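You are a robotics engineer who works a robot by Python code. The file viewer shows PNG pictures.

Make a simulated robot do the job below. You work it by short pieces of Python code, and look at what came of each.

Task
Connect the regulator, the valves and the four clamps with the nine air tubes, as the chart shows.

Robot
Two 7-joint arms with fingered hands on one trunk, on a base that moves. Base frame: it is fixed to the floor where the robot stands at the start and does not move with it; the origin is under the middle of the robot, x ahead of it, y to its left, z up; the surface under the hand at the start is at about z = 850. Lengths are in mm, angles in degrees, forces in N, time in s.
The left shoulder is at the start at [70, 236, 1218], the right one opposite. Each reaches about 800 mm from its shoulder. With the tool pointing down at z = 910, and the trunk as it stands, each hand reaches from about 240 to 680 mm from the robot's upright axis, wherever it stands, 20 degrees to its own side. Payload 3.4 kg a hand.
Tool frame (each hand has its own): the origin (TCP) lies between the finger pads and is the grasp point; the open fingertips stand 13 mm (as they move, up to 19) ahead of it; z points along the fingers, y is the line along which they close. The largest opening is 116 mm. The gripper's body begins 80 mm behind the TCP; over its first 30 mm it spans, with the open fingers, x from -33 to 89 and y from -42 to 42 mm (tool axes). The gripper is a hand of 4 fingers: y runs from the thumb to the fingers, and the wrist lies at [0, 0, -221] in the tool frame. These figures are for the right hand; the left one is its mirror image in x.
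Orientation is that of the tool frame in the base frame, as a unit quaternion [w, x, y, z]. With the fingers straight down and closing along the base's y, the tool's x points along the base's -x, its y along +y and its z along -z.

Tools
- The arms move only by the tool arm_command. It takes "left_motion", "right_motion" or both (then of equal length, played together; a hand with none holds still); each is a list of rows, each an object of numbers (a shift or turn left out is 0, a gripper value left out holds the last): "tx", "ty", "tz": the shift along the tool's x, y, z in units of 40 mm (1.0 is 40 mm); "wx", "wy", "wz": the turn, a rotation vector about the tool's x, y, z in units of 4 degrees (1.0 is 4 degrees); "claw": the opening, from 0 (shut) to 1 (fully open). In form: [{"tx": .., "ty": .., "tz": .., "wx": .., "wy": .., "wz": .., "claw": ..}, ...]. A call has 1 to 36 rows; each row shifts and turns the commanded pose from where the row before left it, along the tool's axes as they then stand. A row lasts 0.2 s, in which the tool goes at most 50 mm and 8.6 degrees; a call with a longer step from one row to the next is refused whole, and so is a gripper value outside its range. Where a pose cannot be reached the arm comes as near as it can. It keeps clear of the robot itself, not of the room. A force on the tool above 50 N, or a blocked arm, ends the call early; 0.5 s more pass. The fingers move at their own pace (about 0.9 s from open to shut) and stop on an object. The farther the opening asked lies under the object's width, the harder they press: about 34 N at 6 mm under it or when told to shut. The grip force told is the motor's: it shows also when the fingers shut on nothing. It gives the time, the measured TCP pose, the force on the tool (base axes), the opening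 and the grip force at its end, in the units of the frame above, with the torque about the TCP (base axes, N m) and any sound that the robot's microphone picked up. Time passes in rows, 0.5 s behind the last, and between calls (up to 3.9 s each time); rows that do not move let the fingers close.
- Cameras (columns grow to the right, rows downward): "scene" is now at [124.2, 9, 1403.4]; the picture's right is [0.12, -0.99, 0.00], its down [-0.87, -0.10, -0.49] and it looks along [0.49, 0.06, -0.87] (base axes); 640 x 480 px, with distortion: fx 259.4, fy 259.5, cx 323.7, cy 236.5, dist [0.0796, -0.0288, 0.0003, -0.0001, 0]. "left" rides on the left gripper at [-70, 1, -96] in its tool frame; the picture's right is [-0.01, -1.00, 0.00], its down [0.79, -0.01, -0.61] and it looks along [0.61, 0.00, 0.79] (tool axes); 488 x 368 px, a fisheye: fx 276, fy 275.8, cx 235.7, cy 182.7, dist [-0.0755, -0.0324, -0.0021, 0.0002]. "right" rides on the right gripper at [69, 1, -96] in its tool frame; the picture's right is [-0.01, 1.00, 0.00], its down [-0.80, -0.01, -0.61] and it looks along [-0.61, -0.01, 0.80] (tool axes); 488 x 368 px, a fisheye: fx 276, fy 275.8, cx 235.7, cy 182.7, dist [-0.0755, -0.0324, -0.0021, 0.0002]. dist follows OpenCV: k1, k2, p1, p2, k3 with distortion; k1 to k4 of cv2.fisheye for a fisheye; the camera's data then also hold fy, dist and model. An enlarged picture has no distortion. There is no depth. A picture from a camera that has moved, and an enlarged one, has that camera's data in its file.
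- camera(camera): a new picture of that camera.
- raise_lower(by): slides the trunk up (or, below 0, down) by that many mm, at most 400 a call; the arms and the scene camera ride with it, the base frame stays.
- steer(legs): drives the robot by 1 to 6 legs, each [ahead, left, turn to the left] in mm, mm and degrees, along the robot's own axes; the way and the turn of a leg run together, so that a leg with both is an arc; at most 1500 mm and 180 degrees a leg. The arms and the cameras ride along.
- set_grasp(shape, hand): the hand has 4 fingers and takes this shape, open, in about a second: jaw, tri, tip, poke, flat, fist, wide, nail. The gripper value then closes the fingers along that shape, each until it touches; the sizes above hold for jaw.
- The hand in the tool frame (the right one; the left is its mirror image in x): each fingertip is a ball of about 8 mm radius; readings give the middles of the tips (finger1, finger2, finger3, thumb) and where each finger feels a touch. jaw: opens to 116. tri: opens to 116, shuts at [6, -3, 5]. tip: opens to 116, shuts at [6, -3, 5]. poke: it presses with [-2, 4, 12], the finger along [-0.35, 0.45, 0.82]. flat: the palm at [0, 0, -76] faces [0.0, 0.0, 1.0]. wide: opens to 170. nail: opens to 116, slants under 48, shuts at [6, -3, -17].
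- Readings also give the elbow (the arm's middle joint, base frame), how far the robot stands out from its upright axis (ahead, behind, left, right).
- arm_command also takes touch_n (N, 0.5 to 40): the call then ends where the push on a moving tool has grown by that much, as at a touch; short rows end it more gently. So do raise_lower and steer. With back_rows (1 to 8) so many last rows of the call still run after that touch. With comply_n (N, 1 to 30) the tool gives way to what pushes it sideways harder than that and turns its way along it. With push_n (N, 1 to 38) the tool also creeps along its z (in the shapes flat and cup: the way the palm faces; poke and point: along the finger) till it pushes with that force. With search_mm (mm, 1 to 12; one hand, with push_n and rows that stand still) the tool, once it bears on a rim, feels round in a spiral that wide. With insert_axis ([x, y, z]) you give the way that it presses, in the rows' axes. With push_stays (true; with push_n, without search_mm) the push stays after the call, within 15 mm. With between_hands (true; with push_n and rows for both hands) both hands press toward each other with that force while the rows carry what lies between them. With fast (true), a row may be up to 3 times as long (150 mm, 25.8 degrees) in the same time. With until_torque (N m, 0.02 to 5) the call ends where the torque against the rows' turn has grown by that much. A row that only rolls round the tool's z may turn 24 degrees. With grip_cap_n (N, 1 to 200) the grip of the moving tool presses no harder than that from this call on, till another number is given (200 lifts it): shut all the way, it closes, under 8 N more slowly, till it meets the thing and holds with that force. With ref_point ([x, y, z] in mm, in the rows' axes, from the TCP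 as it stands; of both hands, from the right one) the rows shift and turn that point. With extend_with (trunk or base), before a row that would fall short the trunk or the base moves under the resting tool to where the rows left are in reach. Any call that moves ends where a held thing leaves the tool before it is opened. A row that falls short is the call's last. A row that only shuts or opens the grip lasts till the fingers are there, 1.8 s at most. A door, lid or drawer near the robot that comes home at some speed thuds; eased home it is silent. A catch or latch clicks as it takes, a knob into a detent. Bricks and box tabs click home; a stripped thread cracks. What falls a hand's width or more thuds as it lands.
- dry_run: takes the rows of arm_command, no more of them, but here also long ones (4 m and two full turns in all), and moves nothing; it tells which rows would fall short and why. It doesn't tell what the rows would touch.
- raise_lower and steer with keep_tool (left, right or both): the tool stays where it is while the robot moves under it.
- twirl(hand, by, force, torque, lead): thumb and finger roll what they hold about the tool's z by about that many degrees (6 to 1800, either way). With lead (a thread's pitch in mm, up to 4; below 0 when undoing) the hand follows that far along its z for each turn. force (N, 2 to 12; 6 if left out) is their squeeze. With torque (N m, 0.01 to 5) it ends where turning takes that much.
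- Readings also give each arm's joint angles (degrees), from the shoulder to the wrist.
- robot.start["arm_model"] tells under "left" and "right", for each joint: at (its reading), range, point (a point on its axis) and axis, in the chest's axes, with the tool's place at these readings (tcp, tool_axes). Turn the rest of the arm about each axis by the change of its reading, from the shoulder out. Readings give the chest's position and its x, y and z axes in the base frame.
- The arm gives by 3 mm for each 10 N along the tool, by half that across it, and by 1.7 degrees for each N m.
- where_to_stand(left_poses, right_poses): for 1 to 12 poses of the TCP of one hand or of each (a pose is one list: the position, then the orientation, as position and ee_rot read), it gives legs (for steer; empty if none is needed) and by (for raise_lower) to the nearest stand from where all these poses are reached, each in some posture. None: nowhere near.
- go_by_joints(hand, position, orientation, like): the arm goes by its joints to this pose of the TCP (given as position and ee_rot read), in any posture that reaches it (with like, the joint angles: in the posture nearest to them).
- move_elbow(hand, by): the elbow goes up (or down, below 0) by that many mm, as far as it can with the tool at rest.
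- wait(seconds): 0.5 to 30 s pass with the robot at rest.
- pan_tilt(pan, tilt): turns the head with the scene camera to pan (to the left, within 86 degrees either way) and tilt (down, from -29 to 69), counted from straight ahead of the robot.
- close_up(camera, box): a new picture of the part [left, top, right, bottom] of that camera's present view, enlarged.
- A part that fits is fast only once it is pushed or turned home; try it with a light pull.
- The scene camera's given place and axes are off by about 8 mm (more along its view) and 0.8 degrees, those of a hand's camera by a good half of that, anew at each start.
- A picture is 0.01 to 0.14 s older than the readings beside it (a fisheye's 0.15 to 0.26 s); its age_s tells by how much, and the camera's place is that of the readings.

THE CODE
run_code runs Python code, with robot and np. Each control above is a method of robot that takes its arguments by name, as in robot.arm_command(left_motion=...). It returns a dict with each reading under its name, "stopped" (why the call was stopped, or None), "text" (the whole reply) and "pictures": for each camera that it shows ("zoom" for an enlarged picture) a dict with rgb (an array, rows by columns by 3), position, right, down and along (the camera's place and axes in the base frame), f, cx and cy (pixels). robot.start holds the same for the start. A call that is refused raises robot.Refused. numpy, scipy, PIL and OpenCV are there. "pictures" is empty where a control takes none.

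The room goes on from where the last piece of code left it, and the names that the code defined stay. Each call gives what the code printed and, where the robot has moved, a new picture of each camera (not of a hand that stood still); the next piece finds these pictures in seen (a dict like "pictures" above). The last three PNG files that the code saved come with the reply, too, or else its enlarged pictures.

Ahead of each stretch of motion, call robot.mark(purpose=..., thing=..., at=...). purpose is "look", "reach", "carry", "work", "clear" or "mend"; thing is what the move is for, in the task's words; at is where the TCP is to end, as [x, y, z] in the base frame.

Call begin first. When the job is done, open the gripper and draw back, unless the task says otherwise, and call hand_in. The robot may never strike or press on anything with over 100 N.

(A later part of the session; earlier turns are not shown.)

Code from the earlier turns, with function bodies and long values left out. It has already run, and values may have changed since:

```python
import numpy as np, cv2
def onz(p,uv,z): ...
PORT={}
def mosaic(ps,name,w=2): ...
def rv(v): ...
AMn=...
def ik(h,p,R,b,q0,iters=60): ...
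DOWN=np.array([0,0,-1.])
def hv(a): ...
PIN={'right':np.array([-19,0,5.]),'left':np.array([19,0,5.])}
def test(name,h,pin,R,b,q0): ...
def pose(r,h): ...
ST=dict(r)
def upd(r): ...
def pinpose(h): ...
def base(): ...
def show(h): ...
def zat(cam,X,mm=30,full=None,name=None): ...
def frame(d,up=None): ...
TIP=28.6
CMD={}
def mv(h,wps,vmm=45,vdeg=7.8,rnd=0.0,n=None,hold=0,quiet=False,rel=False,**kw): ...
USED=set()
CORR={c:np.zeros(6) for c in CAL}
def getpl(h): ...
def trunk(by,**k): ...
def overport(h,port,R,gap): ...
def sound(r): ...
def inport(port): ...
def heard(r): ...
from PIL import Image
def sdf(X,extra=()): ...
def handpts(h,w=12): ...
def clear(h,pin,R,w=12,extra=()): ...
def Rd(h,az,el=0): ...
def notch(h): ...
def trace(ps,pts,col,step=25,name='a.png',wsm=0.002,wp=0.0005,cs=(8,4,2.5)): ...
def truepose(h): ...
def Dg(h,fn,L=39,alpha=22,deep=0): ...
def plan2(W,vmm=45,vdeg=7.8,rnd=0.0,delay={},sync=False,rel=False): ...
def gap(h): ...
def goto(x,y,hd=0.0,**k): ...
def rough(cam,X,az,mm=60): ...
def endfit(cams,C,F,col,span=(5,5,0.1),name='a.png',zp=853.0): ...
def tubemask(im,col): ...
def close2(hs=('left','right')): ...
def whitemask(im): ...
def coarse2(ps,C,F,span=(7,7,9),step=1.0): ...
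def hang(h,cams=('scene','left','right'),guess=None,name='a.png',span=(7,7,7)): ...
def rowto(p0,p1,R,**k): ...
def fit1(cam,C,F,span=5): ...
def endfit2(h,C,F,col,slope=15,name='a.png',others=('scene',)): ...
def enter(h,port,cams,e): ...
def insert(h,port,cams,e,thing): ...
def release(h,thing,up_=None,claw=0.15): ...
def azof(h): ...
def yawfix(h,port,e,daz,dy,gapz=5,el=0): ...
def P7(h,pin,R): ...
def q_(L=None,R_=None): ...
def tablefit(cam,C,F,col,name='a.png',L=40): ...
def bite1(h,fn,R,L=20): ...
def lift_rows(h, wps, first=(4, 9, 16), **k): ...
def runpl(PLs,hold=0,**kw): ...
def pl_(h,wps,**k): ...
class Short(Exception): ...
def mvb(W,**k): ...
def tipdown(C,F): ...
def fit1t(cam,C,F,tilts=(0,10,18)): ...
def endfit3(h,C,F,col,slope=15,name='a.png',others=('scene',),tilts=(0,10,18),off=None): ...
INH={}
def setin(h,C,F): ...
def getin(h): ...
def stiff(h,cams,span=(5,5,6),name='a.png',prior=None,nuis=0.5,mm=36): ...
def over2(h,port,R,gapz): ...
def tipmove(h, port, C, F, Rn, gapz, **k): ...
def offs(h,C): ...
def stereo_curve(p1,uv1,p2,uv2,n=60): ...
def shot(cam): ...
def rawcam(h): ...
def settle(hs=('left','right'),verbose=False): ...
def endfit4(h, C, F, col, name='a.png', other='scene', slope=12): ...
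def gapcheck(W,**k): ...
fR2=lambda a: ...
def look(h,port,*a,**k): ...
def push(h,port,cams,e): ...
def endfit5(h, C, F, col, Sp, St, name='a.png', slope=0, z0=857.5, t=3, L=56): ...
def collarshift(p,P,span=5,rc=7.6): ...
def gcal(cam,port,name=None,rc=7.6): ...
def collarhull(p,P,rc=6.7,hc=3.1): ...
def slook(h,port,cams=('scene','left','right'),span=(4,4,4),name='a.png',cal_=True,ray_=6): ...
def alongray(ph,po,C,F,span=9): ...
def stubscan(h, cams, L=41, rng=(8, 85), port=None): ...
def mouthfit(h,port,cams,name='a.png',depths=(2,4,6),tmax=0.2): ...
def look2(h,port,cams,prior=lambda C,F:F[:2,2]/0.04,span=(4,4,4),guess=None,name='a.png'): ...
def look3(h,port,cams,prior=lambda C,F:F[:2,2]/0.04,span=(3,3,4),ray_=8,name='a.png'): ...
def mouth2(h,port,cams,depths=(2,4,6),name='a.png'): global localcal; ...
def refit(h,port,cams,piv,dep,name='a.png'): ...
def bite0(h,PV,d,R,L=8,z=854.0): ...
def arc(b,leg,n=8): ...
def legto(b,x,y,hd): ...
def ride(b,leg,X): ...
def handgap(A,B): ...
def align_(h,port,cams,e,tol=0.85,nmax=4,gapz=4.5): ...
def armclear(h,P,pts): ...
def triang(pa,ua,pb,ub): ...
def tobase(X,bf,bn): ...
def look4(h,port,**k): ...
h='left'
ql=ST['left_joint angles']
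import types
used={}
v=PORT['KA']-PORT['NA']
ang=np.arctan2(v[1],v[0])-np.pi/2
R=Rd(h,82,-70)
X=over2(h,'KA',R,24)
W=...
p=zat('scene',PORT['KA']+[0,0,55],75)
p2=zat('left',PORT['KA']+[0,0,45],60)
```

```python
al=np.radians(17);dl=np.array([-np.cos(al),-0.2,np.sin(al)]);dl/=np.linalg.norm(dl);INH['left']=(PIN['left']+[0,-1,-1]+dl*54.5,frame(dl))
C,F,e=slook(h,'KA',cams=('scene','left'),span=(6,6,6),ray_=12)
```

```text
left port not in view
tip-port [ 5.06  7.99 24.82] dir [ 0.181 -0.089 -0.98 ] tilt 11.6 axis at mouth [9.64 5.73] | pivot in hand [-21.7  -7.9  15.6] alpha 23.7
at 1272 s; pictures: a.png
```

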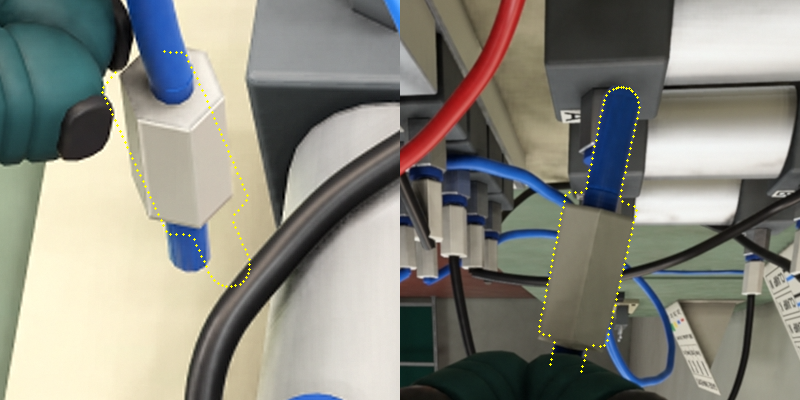

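```python
al=np.radians(11);dl=np.array([-np.cos(al),-0.2,np.sin(al)]);dl/=np.linalg.norm(dl);INH['left']=(np.array([-21.7,-7.9,14])+dl*14,frame(dl))
C,F,e=slook(h,'KA',cams=('scene','left'),span=(3,3,3),ray_=6)
```

```text
left port not in view
tip-port [ 5.53 13.74 26.76] dir [ 0.211  0.131 -0.969] tilt 14.4 axis at mouth [11.37 17.35] | pivot in hand [-19.   -7.7  18.5] alpha 10.7
at 1275 s; pictures: a.png
```

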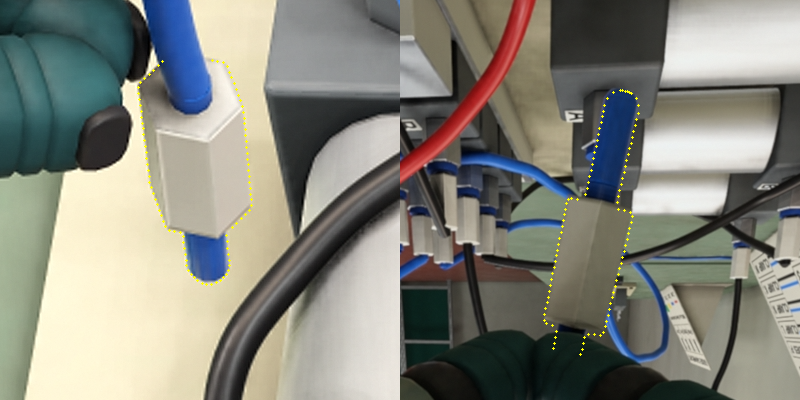

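```python
robot.mark(purpose='work',thing='blue air tube into clamp K port A',at=(pose(ST,h)[0]+[-6,-12,-45]).tolist())
d=F[:,2];w=np.cross(d,DOWN);w=w/np.linalg.norm(w)*np.arccos(-d[2]);p0,R0=pose(ST,h);Rn=rv(w)@R0
tip=R0.T@(C+d*TIP-p0);tcp=PORT['KA']+[0,0,6]-Rn@tip;test('t',h,tcp+Rn@PIN[h],Rn,base(),ST['left_joint angles']);print(clear(h,tcp+Rn@PIN[h]-[0,0,26],Rn,extra=('KA',)))
r=tipmove(h,'KA',C,F,Rn,6.5,vdeg=5)
C,F,e=slook(h,'KA',cams=('scene','left'),span=(4,4,4),ray_=6)
```

```text
t              e=0.001 [ 73  23 -97  26  -8  94 -10] elbow [ 148.  892. 1145.] wrist [ 435.  907. 1042.]
(np.float64(39.130415100537235), np.float64(52.88072077111349))
left pinch [ 398.8  685.1 1019.9] z [-0.194 -0.964 -0.181] F [-0.6, -0.2, 0.5] w 0.1 gf 12.4 q [73.6, 22.9, -99.8, 25.0, -4.8, 95.1, -11.1] elbow [149.4, 889.8, 1146.3]
  err [1.2 3.1 1.6] gap 19.3
left port not in view
tip-port [-0.75  2.    7.68] dir [-0.001  0.04  -0.999] tilt 2.3 axis at mouth [-0.75  2.31] | pivot in hand [-20.   -7.7  19.3] alpha 8.4
at 1278 s; pictures: scene, left, a.png
```

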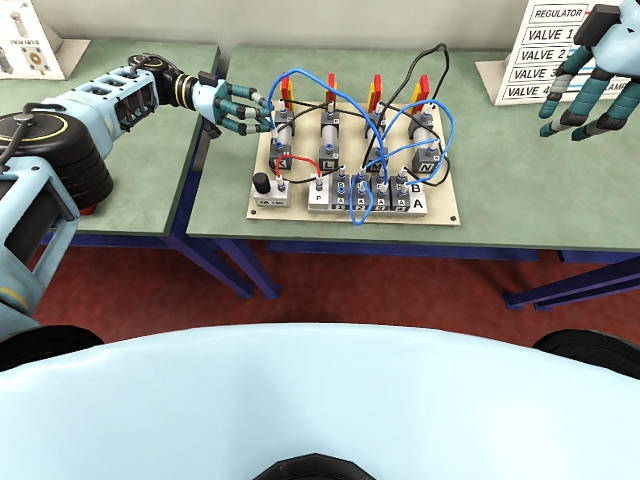

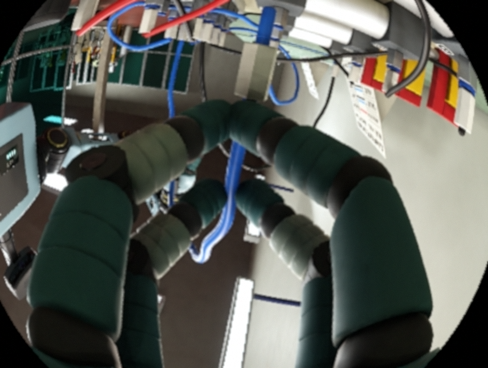

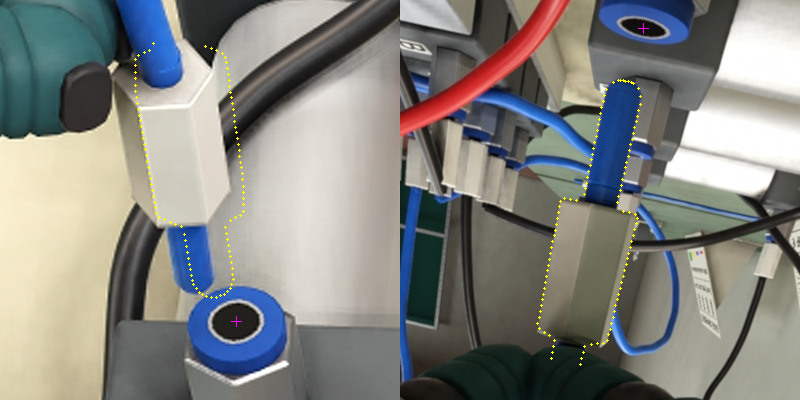

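```python
cpos=shot('left')['position'];u=(cpos-C)/np.linalg.norm(cpos-C);setin(h,C+u*3.5,F)
C,F,e=slook(h,'KA',cams=('scene','left'),span=(2,2,2),ray_=0)
```

```text
left port not in view
tip-port [-0.54  4.53  8.15] dir [-0.007  0.036 -0.999] tilt 2.1 axis at mouth [-0.6   4.82] | pivot in hand [-19.8  -7.6  16.7] alpha 8.7
at 1278 s; pictures: a.png
```

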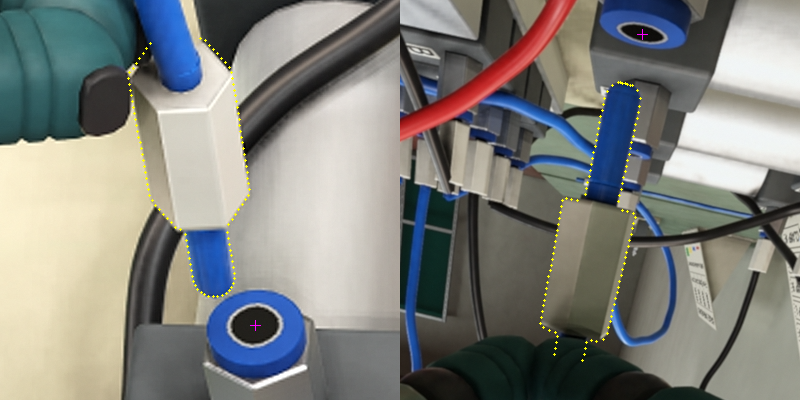

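```python
p0,R0=pose(ST,h);r=tipmove(h,'KA',C,F,R0,4.8)
C,F,e=slook(h,'KA',cams=('scene','left'),span=(2,2,2),ray_=0)
```

```text
left pinch [ 400.3  681.4 1015.4] z [-0.194 -0.964 -0.181] F [-0.5, -0.8, 0.5] w 0.1 gf 11.9 q [72.9, 20.4, -99.7, 21.0, -4.8, 96.6, -11.5] elbow [152.5, 879.1, 1142.6]
  err [ 2.6  2.8 -1.5] gap 19.3
left collar shift px [ 15. -17.] score 0.66 [-1.1  0.7  0.8 -1.1 -1.  -0.7]
tip-port [1.48 0.92 4.43] dir [-0.001  0.068 -0.998] tilt 3.9 axis at mouth [1.47 1.22] | pivot in hand [-18.4  -6.1  16.8] alpha 6.7
at 1279 s; pictures: scene, left, a.png
```

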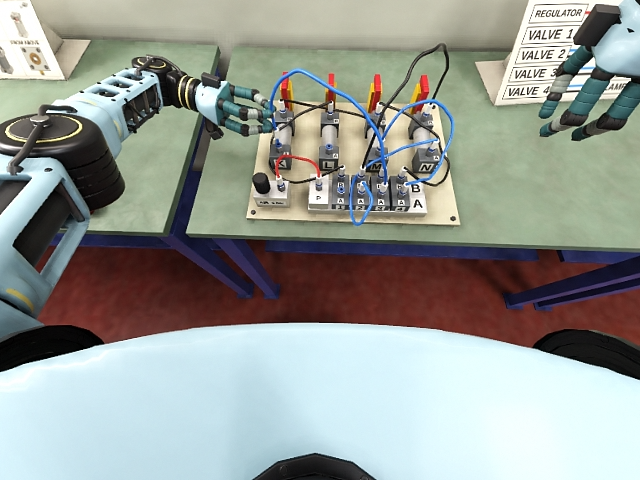

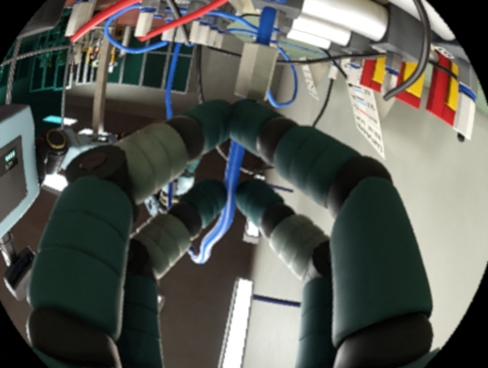

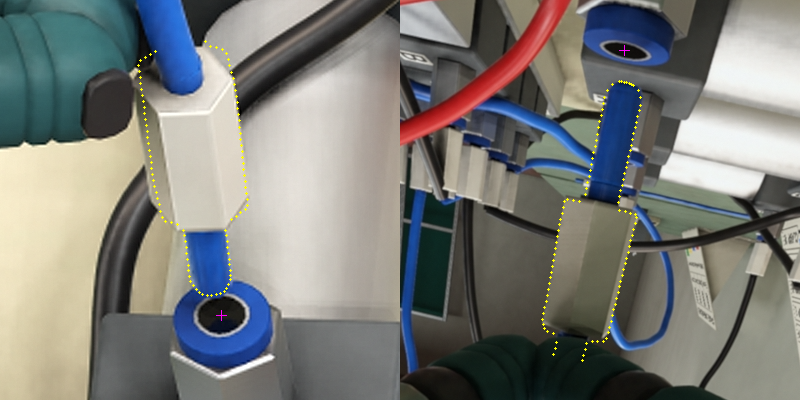

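```python
p_,R=pinpose(h);mv(h,[(p_-[1.3,1.1,0],R)],n=1,hold=2,rel=True,quiet=True)
C0,F0=getin(h);Fv=frame(np.array([0,0.035,-1])/np.hypot(1,0.035));setin(h,C0+F0[:,2]*TIP-Fv[:,2]*TIP,Fv)
C,F,e=slook(h,'KA',cams=('scene','left'),span=(2,2,2),ray_=0)
```

```text
left port not in view
tip-port [ 0.95 -0.6   3.64] dir [-0.005  0.017 -1.   ] tilt 1.0 axis at mouth [ 0.93 -0.54] | pivot in hand [-19.9  -7.3  16.4] alpha 9.6
at 1279 s; pictures: scene, a.png
```

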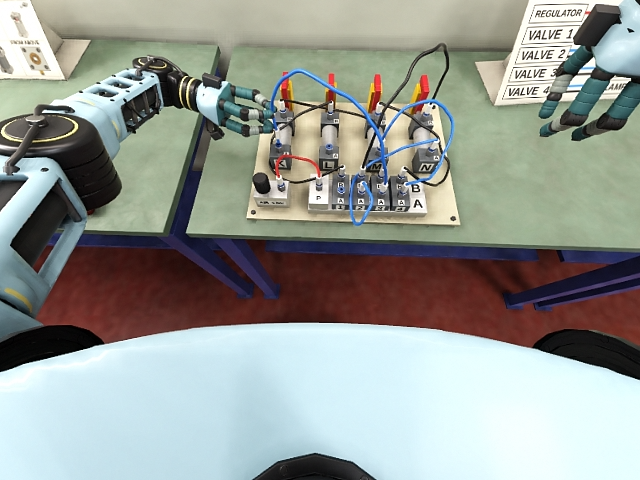

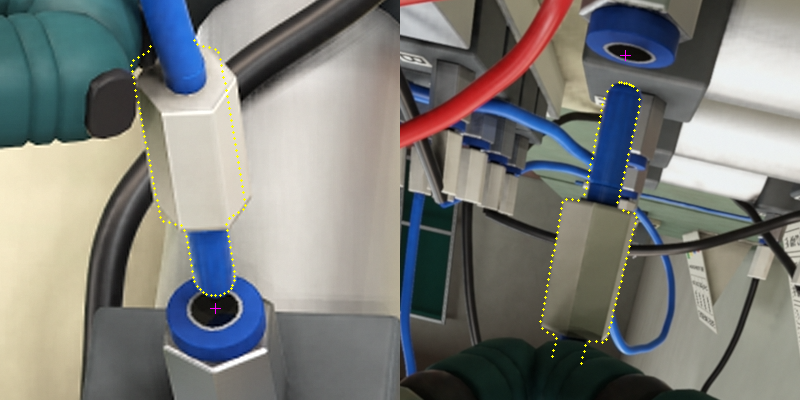

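```python
r=trunk(-8.6,touch_n=4);print(r[h+'_ft_force'])
C,F,e=slook(h,'KA',cams=('scene','left'),span=(2,2,3),ray_=0)
```

```text
[-0.4, -0.9, 1.4]
left collar shift px [-1. -2.] score 0.6 [ 0.1  0.1  0.1 -0.1  0.1  0.1]
tip-port [ 0.02 -0.11 -4.68] dir [ 0.019  0.026 -0.999] tilt 1.8 axis at mouth [-0.07 -0.23] | pivot in hand [-20.2  -6.8  15.5] alpha 9.0
at 1282 s; pictures: scene, right, left, a.png
```

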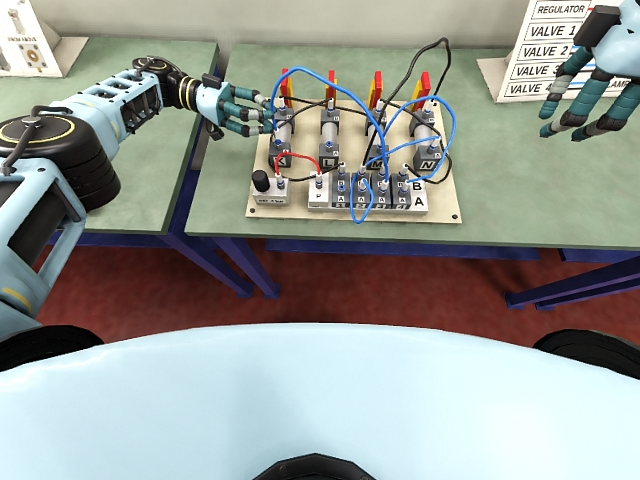

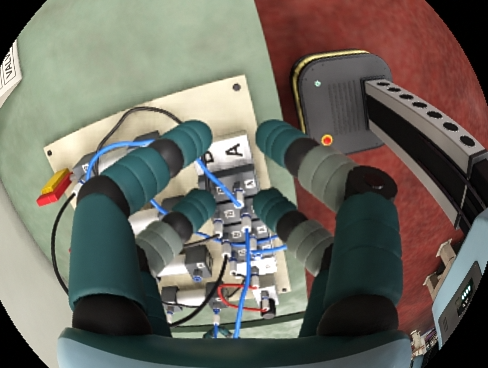

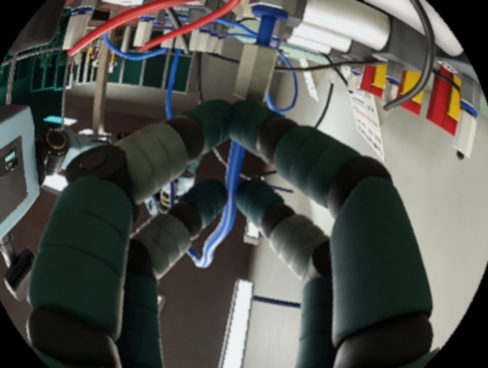

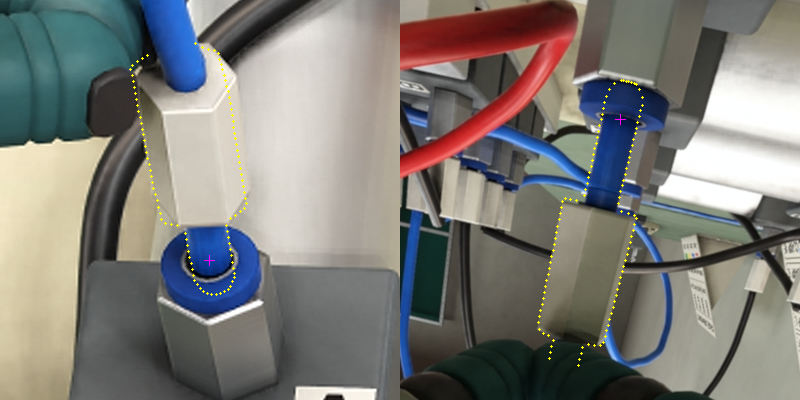

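```python
p0,R0=pose(ST,h);print('pinch-port',(p0+R0@np.array([19,0,7.5])-PORT['KA']).round(1))
upd(robot.arm_command(left_motion=[{'claw':0.0}],grip_cap_n=16));print(gap(h))
r=upd(robot.raise_lower(by=-float(16+e[2]+4),touch_n=18));print(r.get('heard'),r[h+'_ft_force'],gap(h))
for hh in CMD: CMD[hh]=pose(ST,hh)
p=zat('scene',PORT['KA']+[0,0,25],50);p2=zat('left',PORT['KA']+[0,0,25],40);mosaic([cv2.resize(q['rgb'],(488,488)) for q in(p,p2)],'a.png',2)
```

```text
pinch-port [ 0.1 -0.8 78.5]
19.3
snap [0.6, 0.4, 8.9] 19.3
at 1284 s; pictures: scene, right, left, a.png
```

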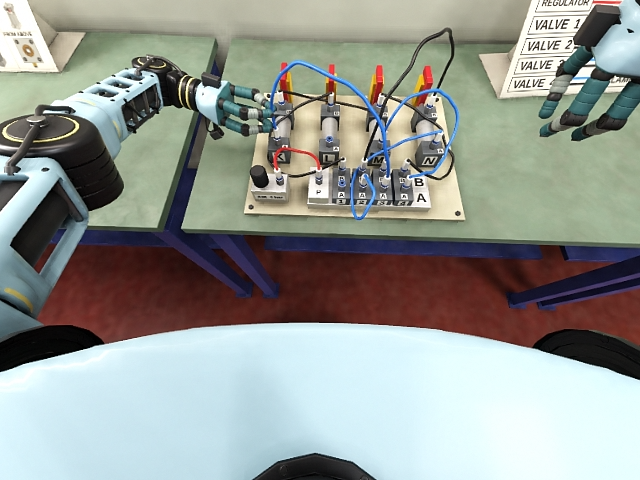

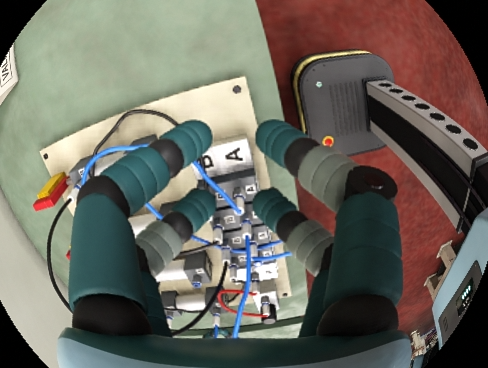

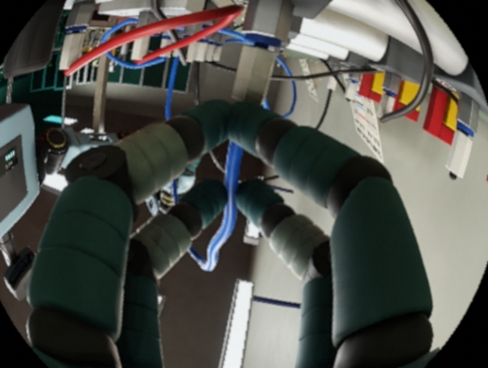

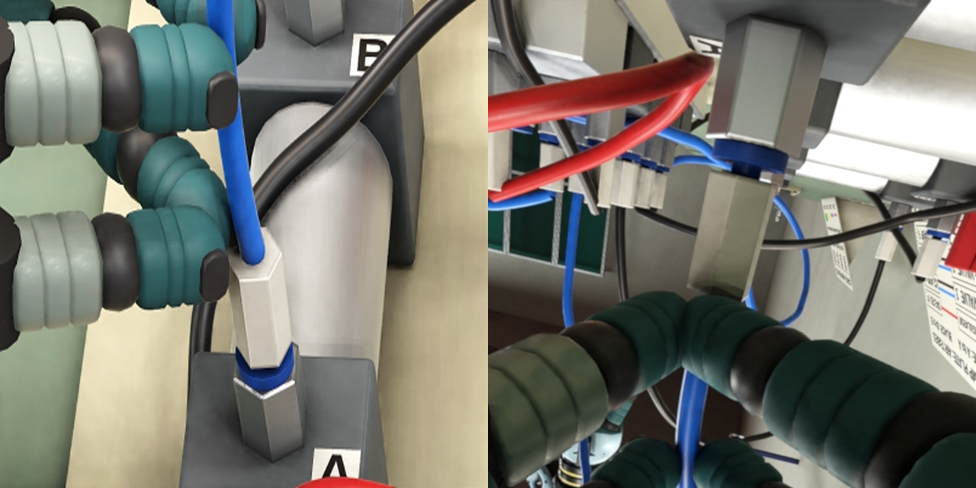

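```python
USED.add('KA');settle()
for k in CMD: CMD[k]=pose(ST,k)
pin,R0=pinpose(h)
robot.mark(purpose='clear',thing='blue air tube at clamp K port A',at=[235,800,1130])
upd(robot.arm_command(left_motion=[{'claw':0.2}],grip_cap_n=12))
W={'left':[(pin-R0[:,2]*55+[0,0,6],R0),(np.array([300,790,1075.]),Rd(h,100,-40),0.13),(np.array([215,770,1110.]),Rd(h,125,0),0.13)]}
mvb(W,dryrun=True,rnd=1.2)
```

```text
15 rows
every row is in reach
left fingertips at the last pose, as now bent (base frame): [[179.0, 789.0, 1112.0], [200.0, 758.0, 1113.0], [233.0, 781.0, 1112.0], [211.0, 811.0, 1112.0]]
at 1286 s; pictures: scene, left
```

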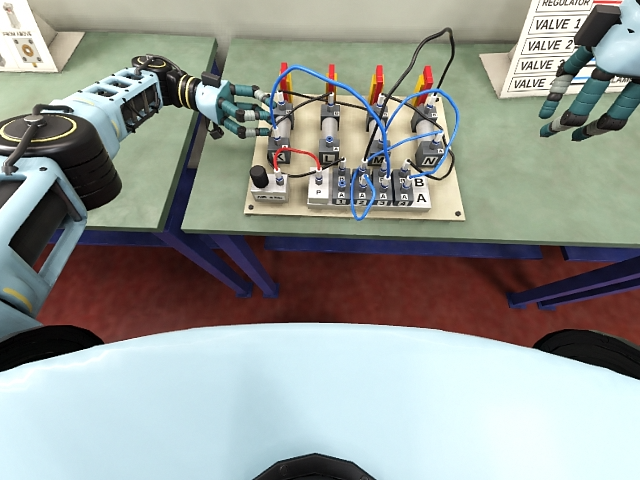

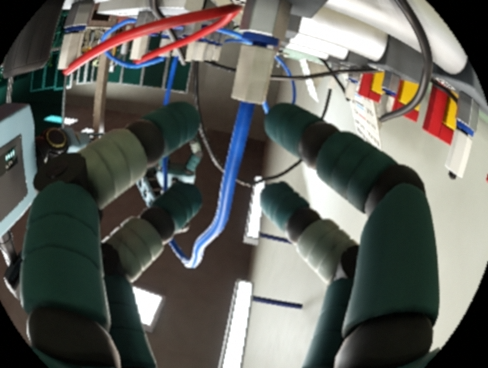

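```python
def tract(path,Fp,chord=446):
    Fp=np.array(Fp,float);out=[]
    for a,b_ in zip(path[:-1],path[1:]):
        for t in np.linspace(0,1,40):
            H=np.array(a,float)*(1-t)+np.array(b_,float)*t;hz=np.sqrt(chord**2-(H[2]-856)**2)+(20 if H[2]<900 else 0);v=Fp-H[:2];n=np.linalg.norm(v)
            if n>hz: Fp=H[:2]+v/n*hz
        out.append((Fp.round(),round(np.degrees(np.arctan2(v[1],v[0])))))
    return out
def margin(q): r=AMn['left']['rng'];return float(np.minimum(q-r[:,0],r[:,1]-q).min())
ql0=np.array([120,40,-115,110,-75,85,130.]);qr0=np.array([103,43,-106,108,104,-73,-134.])
res=[]
for end in[(290,0),(290,-60),(330,-40),(260,-90)]:
  path=[(308,-364,856),(265,-355,1000),(250,-240,1085),(*end,1128)];T=tract(path,(776,-375));Fp,az=T[-1];print(end,T)
  Gr=np.r_[Fp-40*hv(az)[:2],858]
  for bx in(-170,-120,-70,-20):
    for by in(-420,-350,-280,-210):
      for bh in(-20,-5,10,25):
        bb=(bx,by,bh,1215);q=ql0;worst=0;ms=[]
        for X,R_ in[(path[0],Rd('left',180,12)),(path[1],Rd('left',178,12)),(path[2],Rd('left',T[1][1]+180,18)),(path[3],Rd('left',az+180,30)),((*end,858),Rd('left',az+180,15))]:
            q,e,P=ik('left',np.array(X,float)-R_@PIN['left'],R_,bb,q,30);worst=max(worst,e);ms.append(margin(q))
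            if worst>0.01: break
        if worst>0.01: continue
        q=qr0;w2=0
        for X,R_ in[(Gr,Rd('right',az,15)),(Gr+[0,0,270],Rd('right',az,30))]:
            q,e,P=ik('right',X-R_@PIN['right'],R_,bb,q,30);w2=max(w2,e);ms.append(margin(q))
        res.append((round(w2,3),end,bb,np.round(ms)))
res.sort(key=lambda r:(r[0]>0.005,-min(r[3])));print(len(res))
for r_0 in res[:20]: print(r_0)
```

```text
(290, 0) [(array([ 687., -372.]), -2), (array([ 614., -358.]), -18), (array([ 511., -276.]), -51)]
(290, -60) [(array([ 687., -372.]), -2), (array([ 614., -358.]), -18), (array([ 541., -309.]), -45)]
(330, -40) [(array([ 687., -372.]), -2), (array([ 614., -358.]), -18), (array([ 557., -311.]), -50)]
(260, -90) [(array([ 687., -372.]), -2), (array([ 614., -358.]), -18), (array([ 535., -312.]), -39)]
125
(np.float64(0.002), (290, 0), (-70, -350, 10, 1215), array([13.,  6., 18.,  3., 11., 11.,  5.]))
(np.float64(0.0), (290, 0), (-20, -420, 25, 1215), array([15., 12., 16.,  3., 20., 28.,  7.]))
(np.float64(0.0), (290, 0), (-20, -350, 25, 1215), array([ 3.,  8., 17.,  3., 21., 28.,  8.]))
(np.float64(0.001), (290, 0), (-20, -280, 10, 1215), array([ 4.,  3., 22.,  3., 12., 29., 12.]))
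(np.float64(0.001), (290, -60), (-70, -420, 25, 1215), array([11., 20., 14.,  3., 20., 19., 13.]))
(np.float64(0.001), (290, -60), (-20, -420, 25, 1215), array([15., 12., 16.,  3., 18., 30., 11.]))
(np.float64(0.0), (290, -60), (-20, -350, 10, 1215), array([ 3.,  3., 25.,  3., 11., 21., 14.]))
(np.float64(0.0), (290, -60), (-20, -350, 25, 1215), array([ 3.,  8., 17.,  3., 21., 28., 11.]))
(np.float64(0.001), (330, -40), (-20, -350, 10, 1215), array([ 3.,  3., 25.,  3., 12., 20., 13.]))
(np.float64(0.0), (260, -90), (-20, -280, 10, 1215), array([ 4.,  3., 22.,  4., 20., 20., 16.]))
(np.float64(0.002), (290, 0), (-70, -420, 25, 1215), array([11., 20., 14.,  2., 25., 25.,  9.]))
(np.float64(0.001), (290, 0), (-70, -350, 25, 1215), array([ 2.,  6.,  2.,  3., 23., 29., 10.]))
(np.float64(0.0), (290, 0), (-70, -280, 10, 1215), array([ 4.,  5., 19.,  2., 16., 22., 14.]))
(np.float64(0.0), (290, 0), (-70, -210, -5, 1215), array([ 4.,  3., 19.,  2.,  9.,  7.,  6.]))
(np.float64(0.001), (290, 0), (-20, -350, 10, 1215), array([ 3.,  3., 25.,  2.,  5., 18., 10.]))
(np.float64(0.0), (290, 0), (-20, -280, -5, 1215), array([ 3.,  2., 20.,  3.,  3.,  8.,  5.]))
(np.float64(0.0), (290, 0), (-20, -210, -5, 1215), array([ 2.,  2., 18.,  3.,  6., 20., 16.]))
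(np.float64(0.001), (290, -60), (-70, -350, 10, 1215), array([13.,  6., 18.,  2., 14.,  7.,  5.]))
(np.float64(0.001), (290, -60), (-70, -350, 25, 1215), array([ 2.,  6.,  2.,  3., 21., 23., 13.]))
(np.float64(0.0), (290, -60), (-70, -280, 10, 1215), array([ 4.,  5., 19.,  2., 19., 12., 10.]))
at 1286 s; pictures: none, as the robot has not moved
```

```python
bf=(-45,-370,15);bn=base();Lh=tobase([322,-364,1075],bf,bn);print(Lh)
W={'left':[(pin-R0[:,2]*55+[0,0,6],R0),(np.array([305,790,1075.]),Rd(h,100,-40),0.13),(np.array([200,690,1105.]),Rd(h,135,0),0.13),(Lh,Rd(h,180-14.5,6),0.13)]}
mvb(W,dryrun=True,rnd=1.2);print(handgap((Lh,Rd(h,165,6)),pinpose('right')))
```

```text
[ 190.11246404  488.81942435 1075.        ]
21 rows
every row is in reach
left fingertips at the last pose, as now bent (base frame): [[152.0, 479.0, 1079.0], [188.0, 469.0, 1076.0], [198.0, 508.0, 1075.0], [162.0, 517.0, 1079.0]]
113.7
at 1286 s; pictures: scene
```

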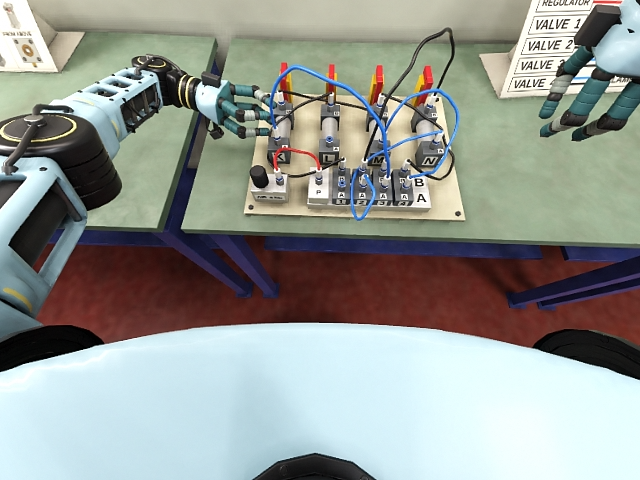

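```python
r=mvb(W,rnd=1.2)
p=zat('scene',np.array([380,560,980.]),260,name='a.png')
b=base();leg=legto(b,*bf);print(leg);print(ride(b,leg,pinpose('left')[0]).round());print(ride(b,leg,pinpose('right')[0]).round());print(np.array(arc(b,leg)).round())
```

```text
left pinch [ 192.6  488.4 1070.7] z [-0.104  0.035 -0.994] F [0.3, 0.3, 0.6] w 14.7 gf 0.1 q [127.8, -1.5, -107.8, 89.9, -45.1, 78.2, 154.3] elbow [124.0, 778.1, 1363.6]
  err [ 2.5 -0.6 -4.2] gap 32.7
[-6.850530832727358, -955.2276016907322, 14.5]
[[ 193.  488. 1071.]
 [ 197.  380. 1071.]
 [ 205.  273. 1071.]
 [ 217.  165. 1071.]
 [ 232.   58. 1071.]
 [ 250.  -48. 1071.]
 [ 271. -154. 1071.]
 [ 296. -259. 1071.]
 [ 324. -364. 1071.]]
[[ 245.  268. 1106.]
 [ 257.  162. 1106.]
 [ 272.   56. 1106.]
 [ 290.  -49. 1106.]
 [ 312. -154. 1106.]
 [ 336. -258. 1106.]
 [ 365. -361. 1106.]
 [ 396. -463. 1106.]
 [ 431. -564. 1106.]]
[[-167.  575.    0.]
 [-165.  456.    2.]
 [-159.  336.    4.]
 [-149.  217.    6.]
 [-136.   99.    8.]
 [-119.  -20.   10.]
 [ -98. -137.   11.]
 [ -73. -254.   13.]
 [ -45. -370.   15.]]
at 1292 s; pictures: scene, left, a.png
```

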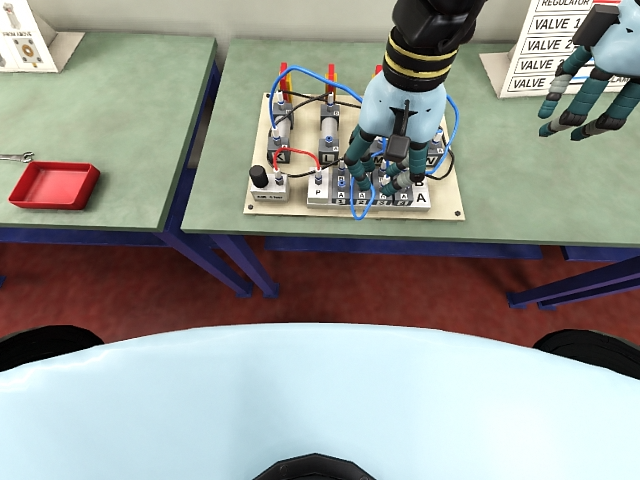

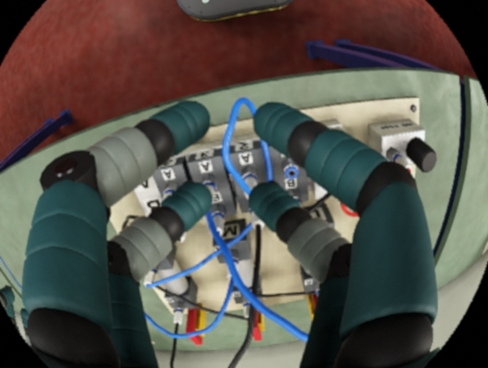

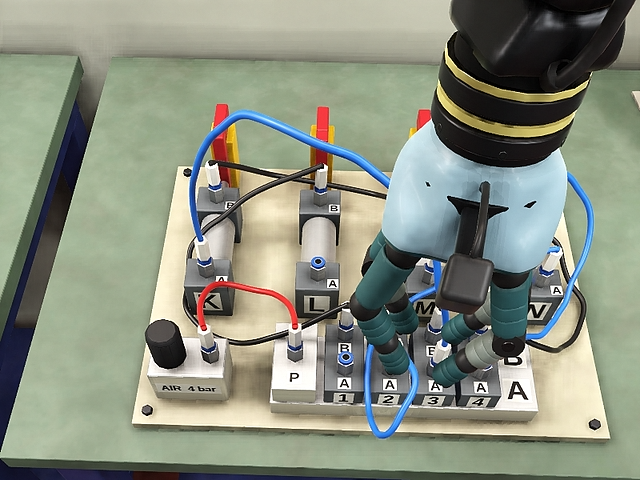

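```python
ps=shot('scene');print('feet',onz(ps,(243,293),0).round(),onz(ps,(270,293),0).round(),onz(ps,(517,300),0).round(),onz(ps,(572,302),0).round())
pr=shot('right');Image.fromarray(cv2.resize(pr['rgb'],None,fx=2,fy=2)).save('a.png');print(base(),ST['stands out'])
```

```text
feet [234. 990.   0.] [235. 849.   0.] [ 220. -424.    0.] [ 217. -691.    0.]
(-166.7, 574.9, 0.5, 1202.9) [470.0, 263.0, 293.0, 552.0]
at 1292 s; pictures: a.png
```

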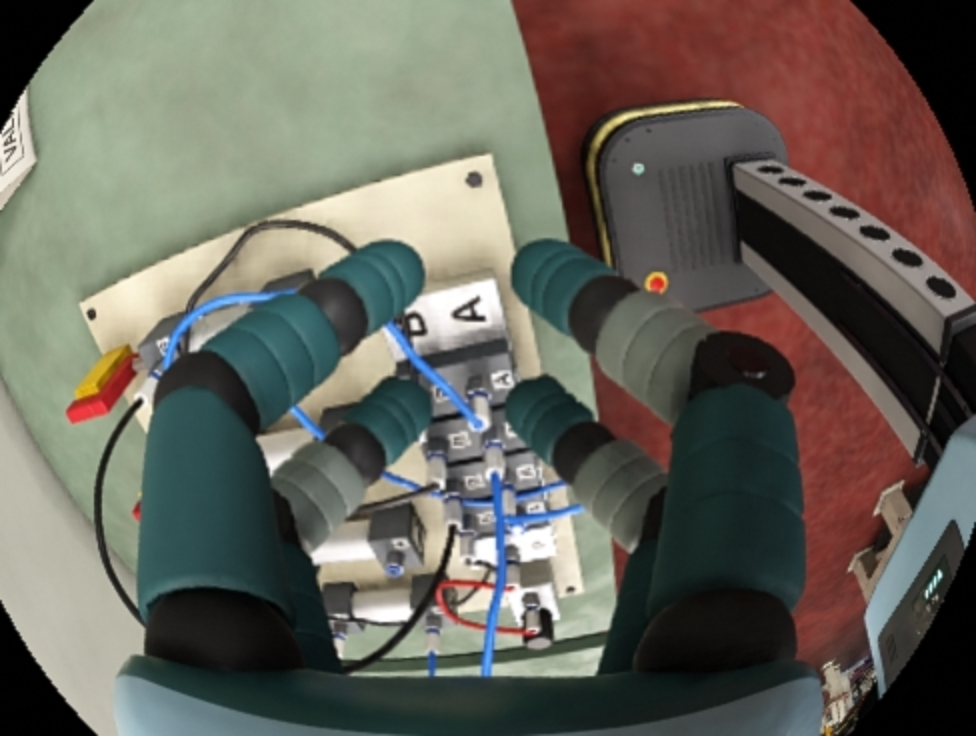

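```python
p=zat('scene',np.array([220,-500,60.]),260);Image.fromarray(p['rgb']).save('a.png');pz=p
for z in(150,250,330):
    print(z,[(onz(pr,np.array(uv)/2,z)[:2]-np.array(base()[:2])).round().tolist() for uv in[(586,170),(598,250),(612,112),(660,103),(730,100),(775,130),(770,295),(690,312)]])
```

```text
150 [[220.0, -113.0], [230.0, 65.0], [140.0, -224.0], [33.0, -228.0], [-136.0, -220.0], [-247.0, -142.0], [-193.0, 271.0], [35.0, 266.0]]
250 [[236.0, -139.0], [245.0, 23.0], [163.0, -239.0], [67.0, -243.0], [-87.0, -235.0], [-187.0, -165.0], [-139.0, 210.0], [68.0, 205.0]]
330 [[249.0, -159.0], [257.0, -11.0], [182.0, -251.0], [93.0, -255.0], [-48.0, -247.0], [-140.0, -183.0], [-95.0, 161.0], [95.0, 156.0]]
at 1292 s; pictures: a.png
```

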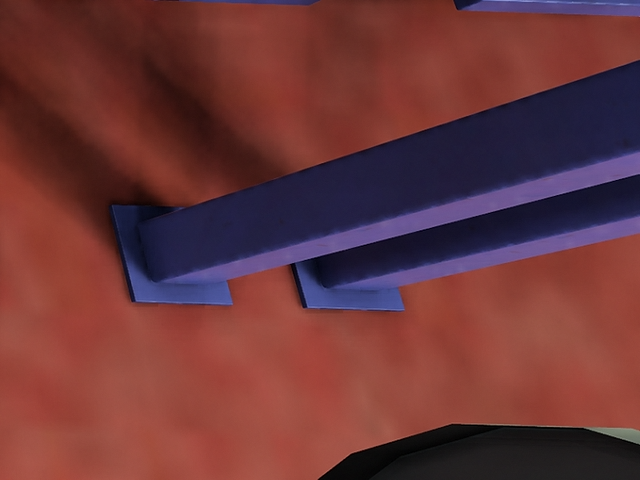

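```python
print([onz(pz,uv,3).round().tolist() for uv in[(112,205),(133,302),(232,304),(158,281),(303,307),(404,310)]])
FEET=np.array([onz(pz,uv,3)[:2] for uv in[(133,302),(232,304),(303,307),(404,310)]])
def footclear(bb,half=(250,235),rr=110):
    X=np.vstack([FEET[0]+(FEET[1]-FEET[0])*t for t in np.linspace(0,1,5)]+[FEET[2]+(FEET[3]-FEET[2])*t for t in np.linspace(0,1,5)])-bb[:2]
    a=np.radians(bb[2]);X=X@np.array([[np.cos(a),-np.sin(a)],[np.sin(a),np.cos(a)]]);q=np.abs(X)-(np.array(half)-rr)
    return float((np.linalg.norm(np.maximum(q,0),axis=1)+np.minimum(q.max(1),0)-rr).min())
print(footclear(np.array([-45,-370,15])),footclear(np.array([-110,-330,5])),footclear(np.array([-5,52,-8])))
```

```text
[[260.0, -380.0, 3.0], [180.0, -375.0, 3.0], [179.0, -457.0, 3.0], [197.0, -401.0, 3.0], [177.0, -515.0, 3.0], [175.0, -597.0, 3.0]]
-53.799730541855936 28.707109709310743 181.18967399682663
at 1292 s; pictures: none, as the robot has not moved
```

```python
qlc=np.array(ST['left_joint angles']);res=[]
for end in[(290,0),(270,40),(270,-40)]:
  path=[(308,-364,856),(255,-358,1020),(240,-250,1090),(*end,1128)];T=tract(path,(776,-375));Fp,az=T[-1];print(end,T)
  Gr=np.r_[Fp-40*hv(az)[:2],858]
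  for bx in(-190,-160,-130,-100,-70,-40):
    for by in(-420,-360,-300,-240,-180,-120):
      for bh in(-25,-15,-5,5,15,25):
        bb=(bx,by,bh,1215);fc=footclear(np.array(bb[:3]))
        if fc<25: continue
        q=qlc;worst=0;ms=[]
        for X,R_ in[(path[0],Rd('left',180,8)),(path[1],Rd('left',178,12)),(path[2],Rd('left',T[1][1]+180,18)),(path[3],Rd('left',az+180,28)),((*end,858),Rd('left',az+180,15))]:
            q,e,P=ik('left',np.array(X,float)-R_@PIN['left'],R_,bb,q,30);worst=max(worst,e);ms.append(margin(q))
            if worst>0.01: break
        if worst>0.01: continue
        q=qr0;w2=0
        for X,R_ in[(Gr,Rd('right',az,15)),(Gr+[0,0,270],Rd('right',az,28))]:
            q,e,P=ik('right',X-R_@PIN['right'],R_,bb,q,30);w2=max(w2,e);ms.append(margin(q))
        res.append((round(float(w2),3),end,bb,round(fc),np.round(ms)))
res.sort(key=lambda r:(r[0]>0.005,-min(r[4][[0,1,2,4,5]])));print(len(res))
for r_0 in res[:24]: print(r_0)
```

```text
(290, 0) [(array([ 670., -372.]), -2), (array([ 603., -360.]), -17), (array([ 506., -280.]), -52)]
(270, 40) [(array([ 670., -372.]), -2), (array([ 603., -360.]), -17), (array([ 474., -249.]), -55)]
(270, -40) [(array([ 670., -372.]), -2), (array([ 603., -360.]), -17), (array([ 513., -297.]), -47)]
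142
(0.0, (270, 40), (-100, -180, -5, 1215), 52, array([ 2.,  2., 15.,  2., 10., 12.,  8.]))
(0.001, (270, 40), (-70, -120, -15, 1215), 67, array([ 2.,  3., 15.,  4.,  4.,  9.,  6.]))
(0.848, (290, 0), (-190, -420, 5, 1215), 106, array([17., 26., 20.,  5., 16., 11., 10.]))
(0.641, (290, 0), (-190, -360, 5, 1215), 109, array([13., 23., 21.,  3., 18., 11., 10.]))
(0.502, (290, 0), (-160, -420, 15, 1215), 60, array([11., 23., 20.,  5., 20., 12., 10.]))
(0.44, (290, 0), (-160, -360, 5, 1215), 79, array([16., 23., 23.,  2., 16., 11.,  2.]))
(0.375, (290, 0), (-130, -420, 15, 1215), 30, array([14., 26., 22.,  5., 19., 11.,  2.]))
(0.509, (270, 40), (-160, -420, 15, 1215), 60, array([11., 23., 20.,  7., 19., 11., 10.]))
(0.813, (270, -40), (-190, -420, 5, 1215), 106, array([17., 26., 20.,  3., 15., 11., 10.]))
(0.854, (290, 0), (-190, -300, -5, 1215), 125, array([17., 20., 23.,  2., 10., 10.,  9.]))
(0.71, (270, 40), (-190, -360, 5, 1215), 109, array([13., 23., 21.,  4., 16., 10.,  9.]))
(0.776, (270, -40), (-160, -420, 5, 1215), 76, array([16., 26., 22.,  2., 13., 10.,  9.]))
(0.401, (270, -40), (-160, -420, 15, 1215), 60, array([11., 23., 20.,  3., 19., 10.,  2.]))
(0.191, (270, -40), (-130, -420, 15, 1215), 30, array([14., 26., 22.,  3., 18., 10.,  2.]))
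(0.817, (290, 0), (-160, -420, 5, 1215), 76, array([16., 26., 22.,  4., 14.,  9.,  8.]))
(0.571, (270, 40), (-160, -360, 5, 1215), 79, array([16., 23., 23.,  2., 14.,  9.,  2.]))
(0.385, (290, 0), (-130, -360, 5, 1215), 49, array([17., 19., 25.,  2., 13.,  8.,  2.]))
(0.33, (270, 40), (-130, -420, 15, 1215), 30, array([14., 26., 22.,  6., 18.,  8.,  2.]))
(0.367, (270, -40), (-130, -360, 5, 1215), 49, array([17., 19., 25.,  2., 13.,  8.,  2.]))
(0.438, (290, 0), (-190, -420, 15, 1215), 90, array([ 7., 19., 17.,  5., 21., 11., 11.]))
(0.526, (270, 40), (-190, -420, 15, 1215), 90, array([ 7., 19., 17.,  8., 20., 11., 11.]))
(0.408, (270, -40), (-190, -420, 15, 1215), 90, array([ 7., 19., 17.,  3., 20., 10.,  9.]))
(0.63, (290, 0), (-160, -300, -5, 1215), 95, array([17., 15., 26.,  2.,  6.,  6.,  2.]))
(0.212, (290, 0), (-130, -300, 5, 1215), 49, array([ 6., 17., 25.,  2., 17.,  6.,  2.]))
at 1292 s; pictures: none, as the robot has not moved
```

```python
robot.mark(purpose='reach',thing='last blue air tube',at=[290,-364,862])
b=base();leg=legto(b,-145,-340,5);print(min(footclear(np.array(q)) for q in arc(b,leg)))
r=upd(robot.steer(legs=[leg]));settle()
for k in CMD: CMD[k]=pose(ST,k)
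for k in CORR: CORR[k]=np.zeros(6)
print(base(),r.get('heard'));show('left');show('right')
```

```text
63.43299170859717
(-154.2, -359.8, 4.5, 1203.9) None
left pinch [ 214.  -419.1 1070.4] z [-0.107  0.028 -0.994] F [0.0, 0.1, 0.0] w 14.7 gf 0.2 q [127.8, -1.3, -107.9, 90.1, -45.1, 78.1, 154.2] elbow [122.8, -135.8, 1363.1]
right pinch [ 284.5 -633.7 1106.9] z [-0.018 -0.084 -0.996] F [-1.2, -0.2, 0.8] w 16.3 gf 0.1 q [123.1, 69.4, -103.0, 111.5, 104.6, -106.8, -122.8] elbow [62.9, -825.4, 1262.7]
at 1297 s; pictures: scene, right, left
```

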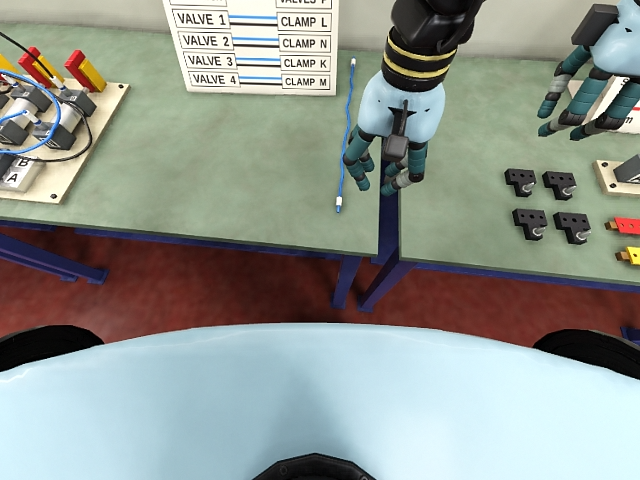

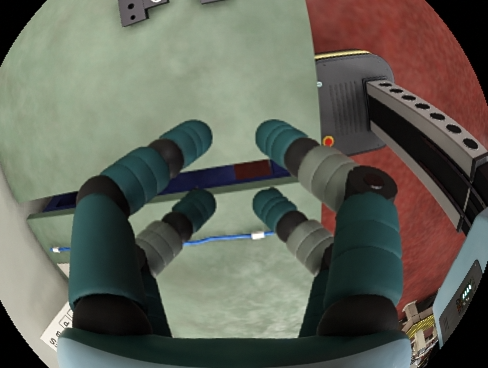

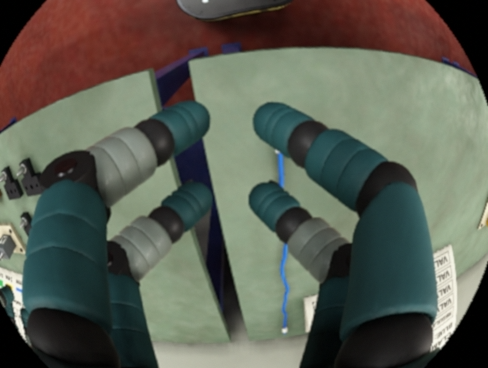

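```python
ps=shot('scene');print('near',onz(ps,(339,201),856),'far',onz(ps,(353,62),856),'chart corner',onz(ps,(335,96),850))
C,F=rough('scene',onz(ps,(339,201),856),180,45);print(C,F[:,2])
p=zat('scene',np.array([660,-360,856.]),130,name='a.png');pz=p
h='left';d=F[:,2];az=np.degrees(np.arctan2(d[1],d[0]))%360;PV=C-14*d;G=PV-d*7;G[2]=854;R=Rd(h,az,12)
q=ST['left_joint angles']
for nm,X in(('hover',G-R[:,2]*42),('bite',G)): q=test(nm,h,X,R,base(),q)
mvb({h:[(G-R[:,2]*42,R)]},dryrun=True)
```

```text
near [ 292.06891947 -366.75799128  856.        ] far [ 785.18369162 -378.19705387  856.        ] chart corner [ 645.16146489 -333.22364819  850.        ]
[ 291.34345528 -366.70609819  856.        ] [-0.99959991  0.02828475  0.        ]
hover          e=0.002 [ 101   -7 -125   63  -51   72  140] elbow [ 164. -155. 1241.] wrist [ 346. -370. 1125.]
bite           e=0.000 [  97   -8 -127   62  -53   68  140] elbow [ 166. -159. 1220.] wrist [ 338. -370. 1083.]
7 rows
every row is in reach
left fingertips at the last pose, as now bent (base frame): [[285.0, -380.0, 907.0], [323.0, -382.0, 900.0], [323.0, -350.0, 899.0], [287.0, -349.0, 907.0]]
at 1297 s; pictures: scene, a.png
```

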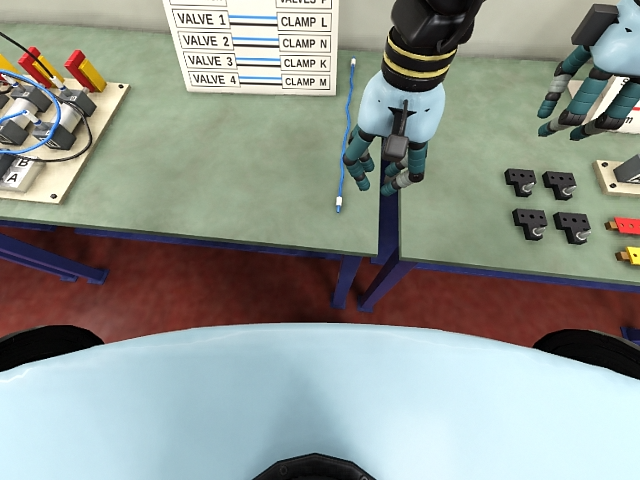

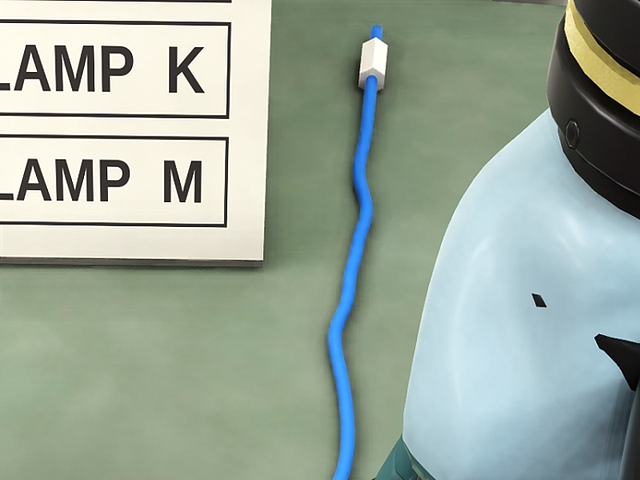

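```python
r=mvb({h:[(G-R[:,2]*42,R)]},hold=1)
settle((h,));C,F,fn=tablefit('left',C,F,'blue');print(C,F[:,2])
```

```text
left pinch [ 323.2 -365.   893.8] z [-0.207  0.009 -0.978] F [0.2, -0.7, 0.0] w 14.7 gf 0.1 q [101.6, -5.7, -124.1, 64.3, -51.9, 72.3, 140.3] elbow [170.4, -148.6, 1240.7]
  err [ 2.1  2.5 -1.3] gap 32.7
tube [[305.1, -369.2, 855.4], [324.1, -369.7, 853.9], [343.0, -370.3, 852.4], [343.0, -370.3, 852.4]] cost -2.72
[ 291.12802217 -368.84104593  855.83140201] [-0.99919502  0.02392962  0.03219766]
at 1299 s; pictures: scene, left, a.png
```

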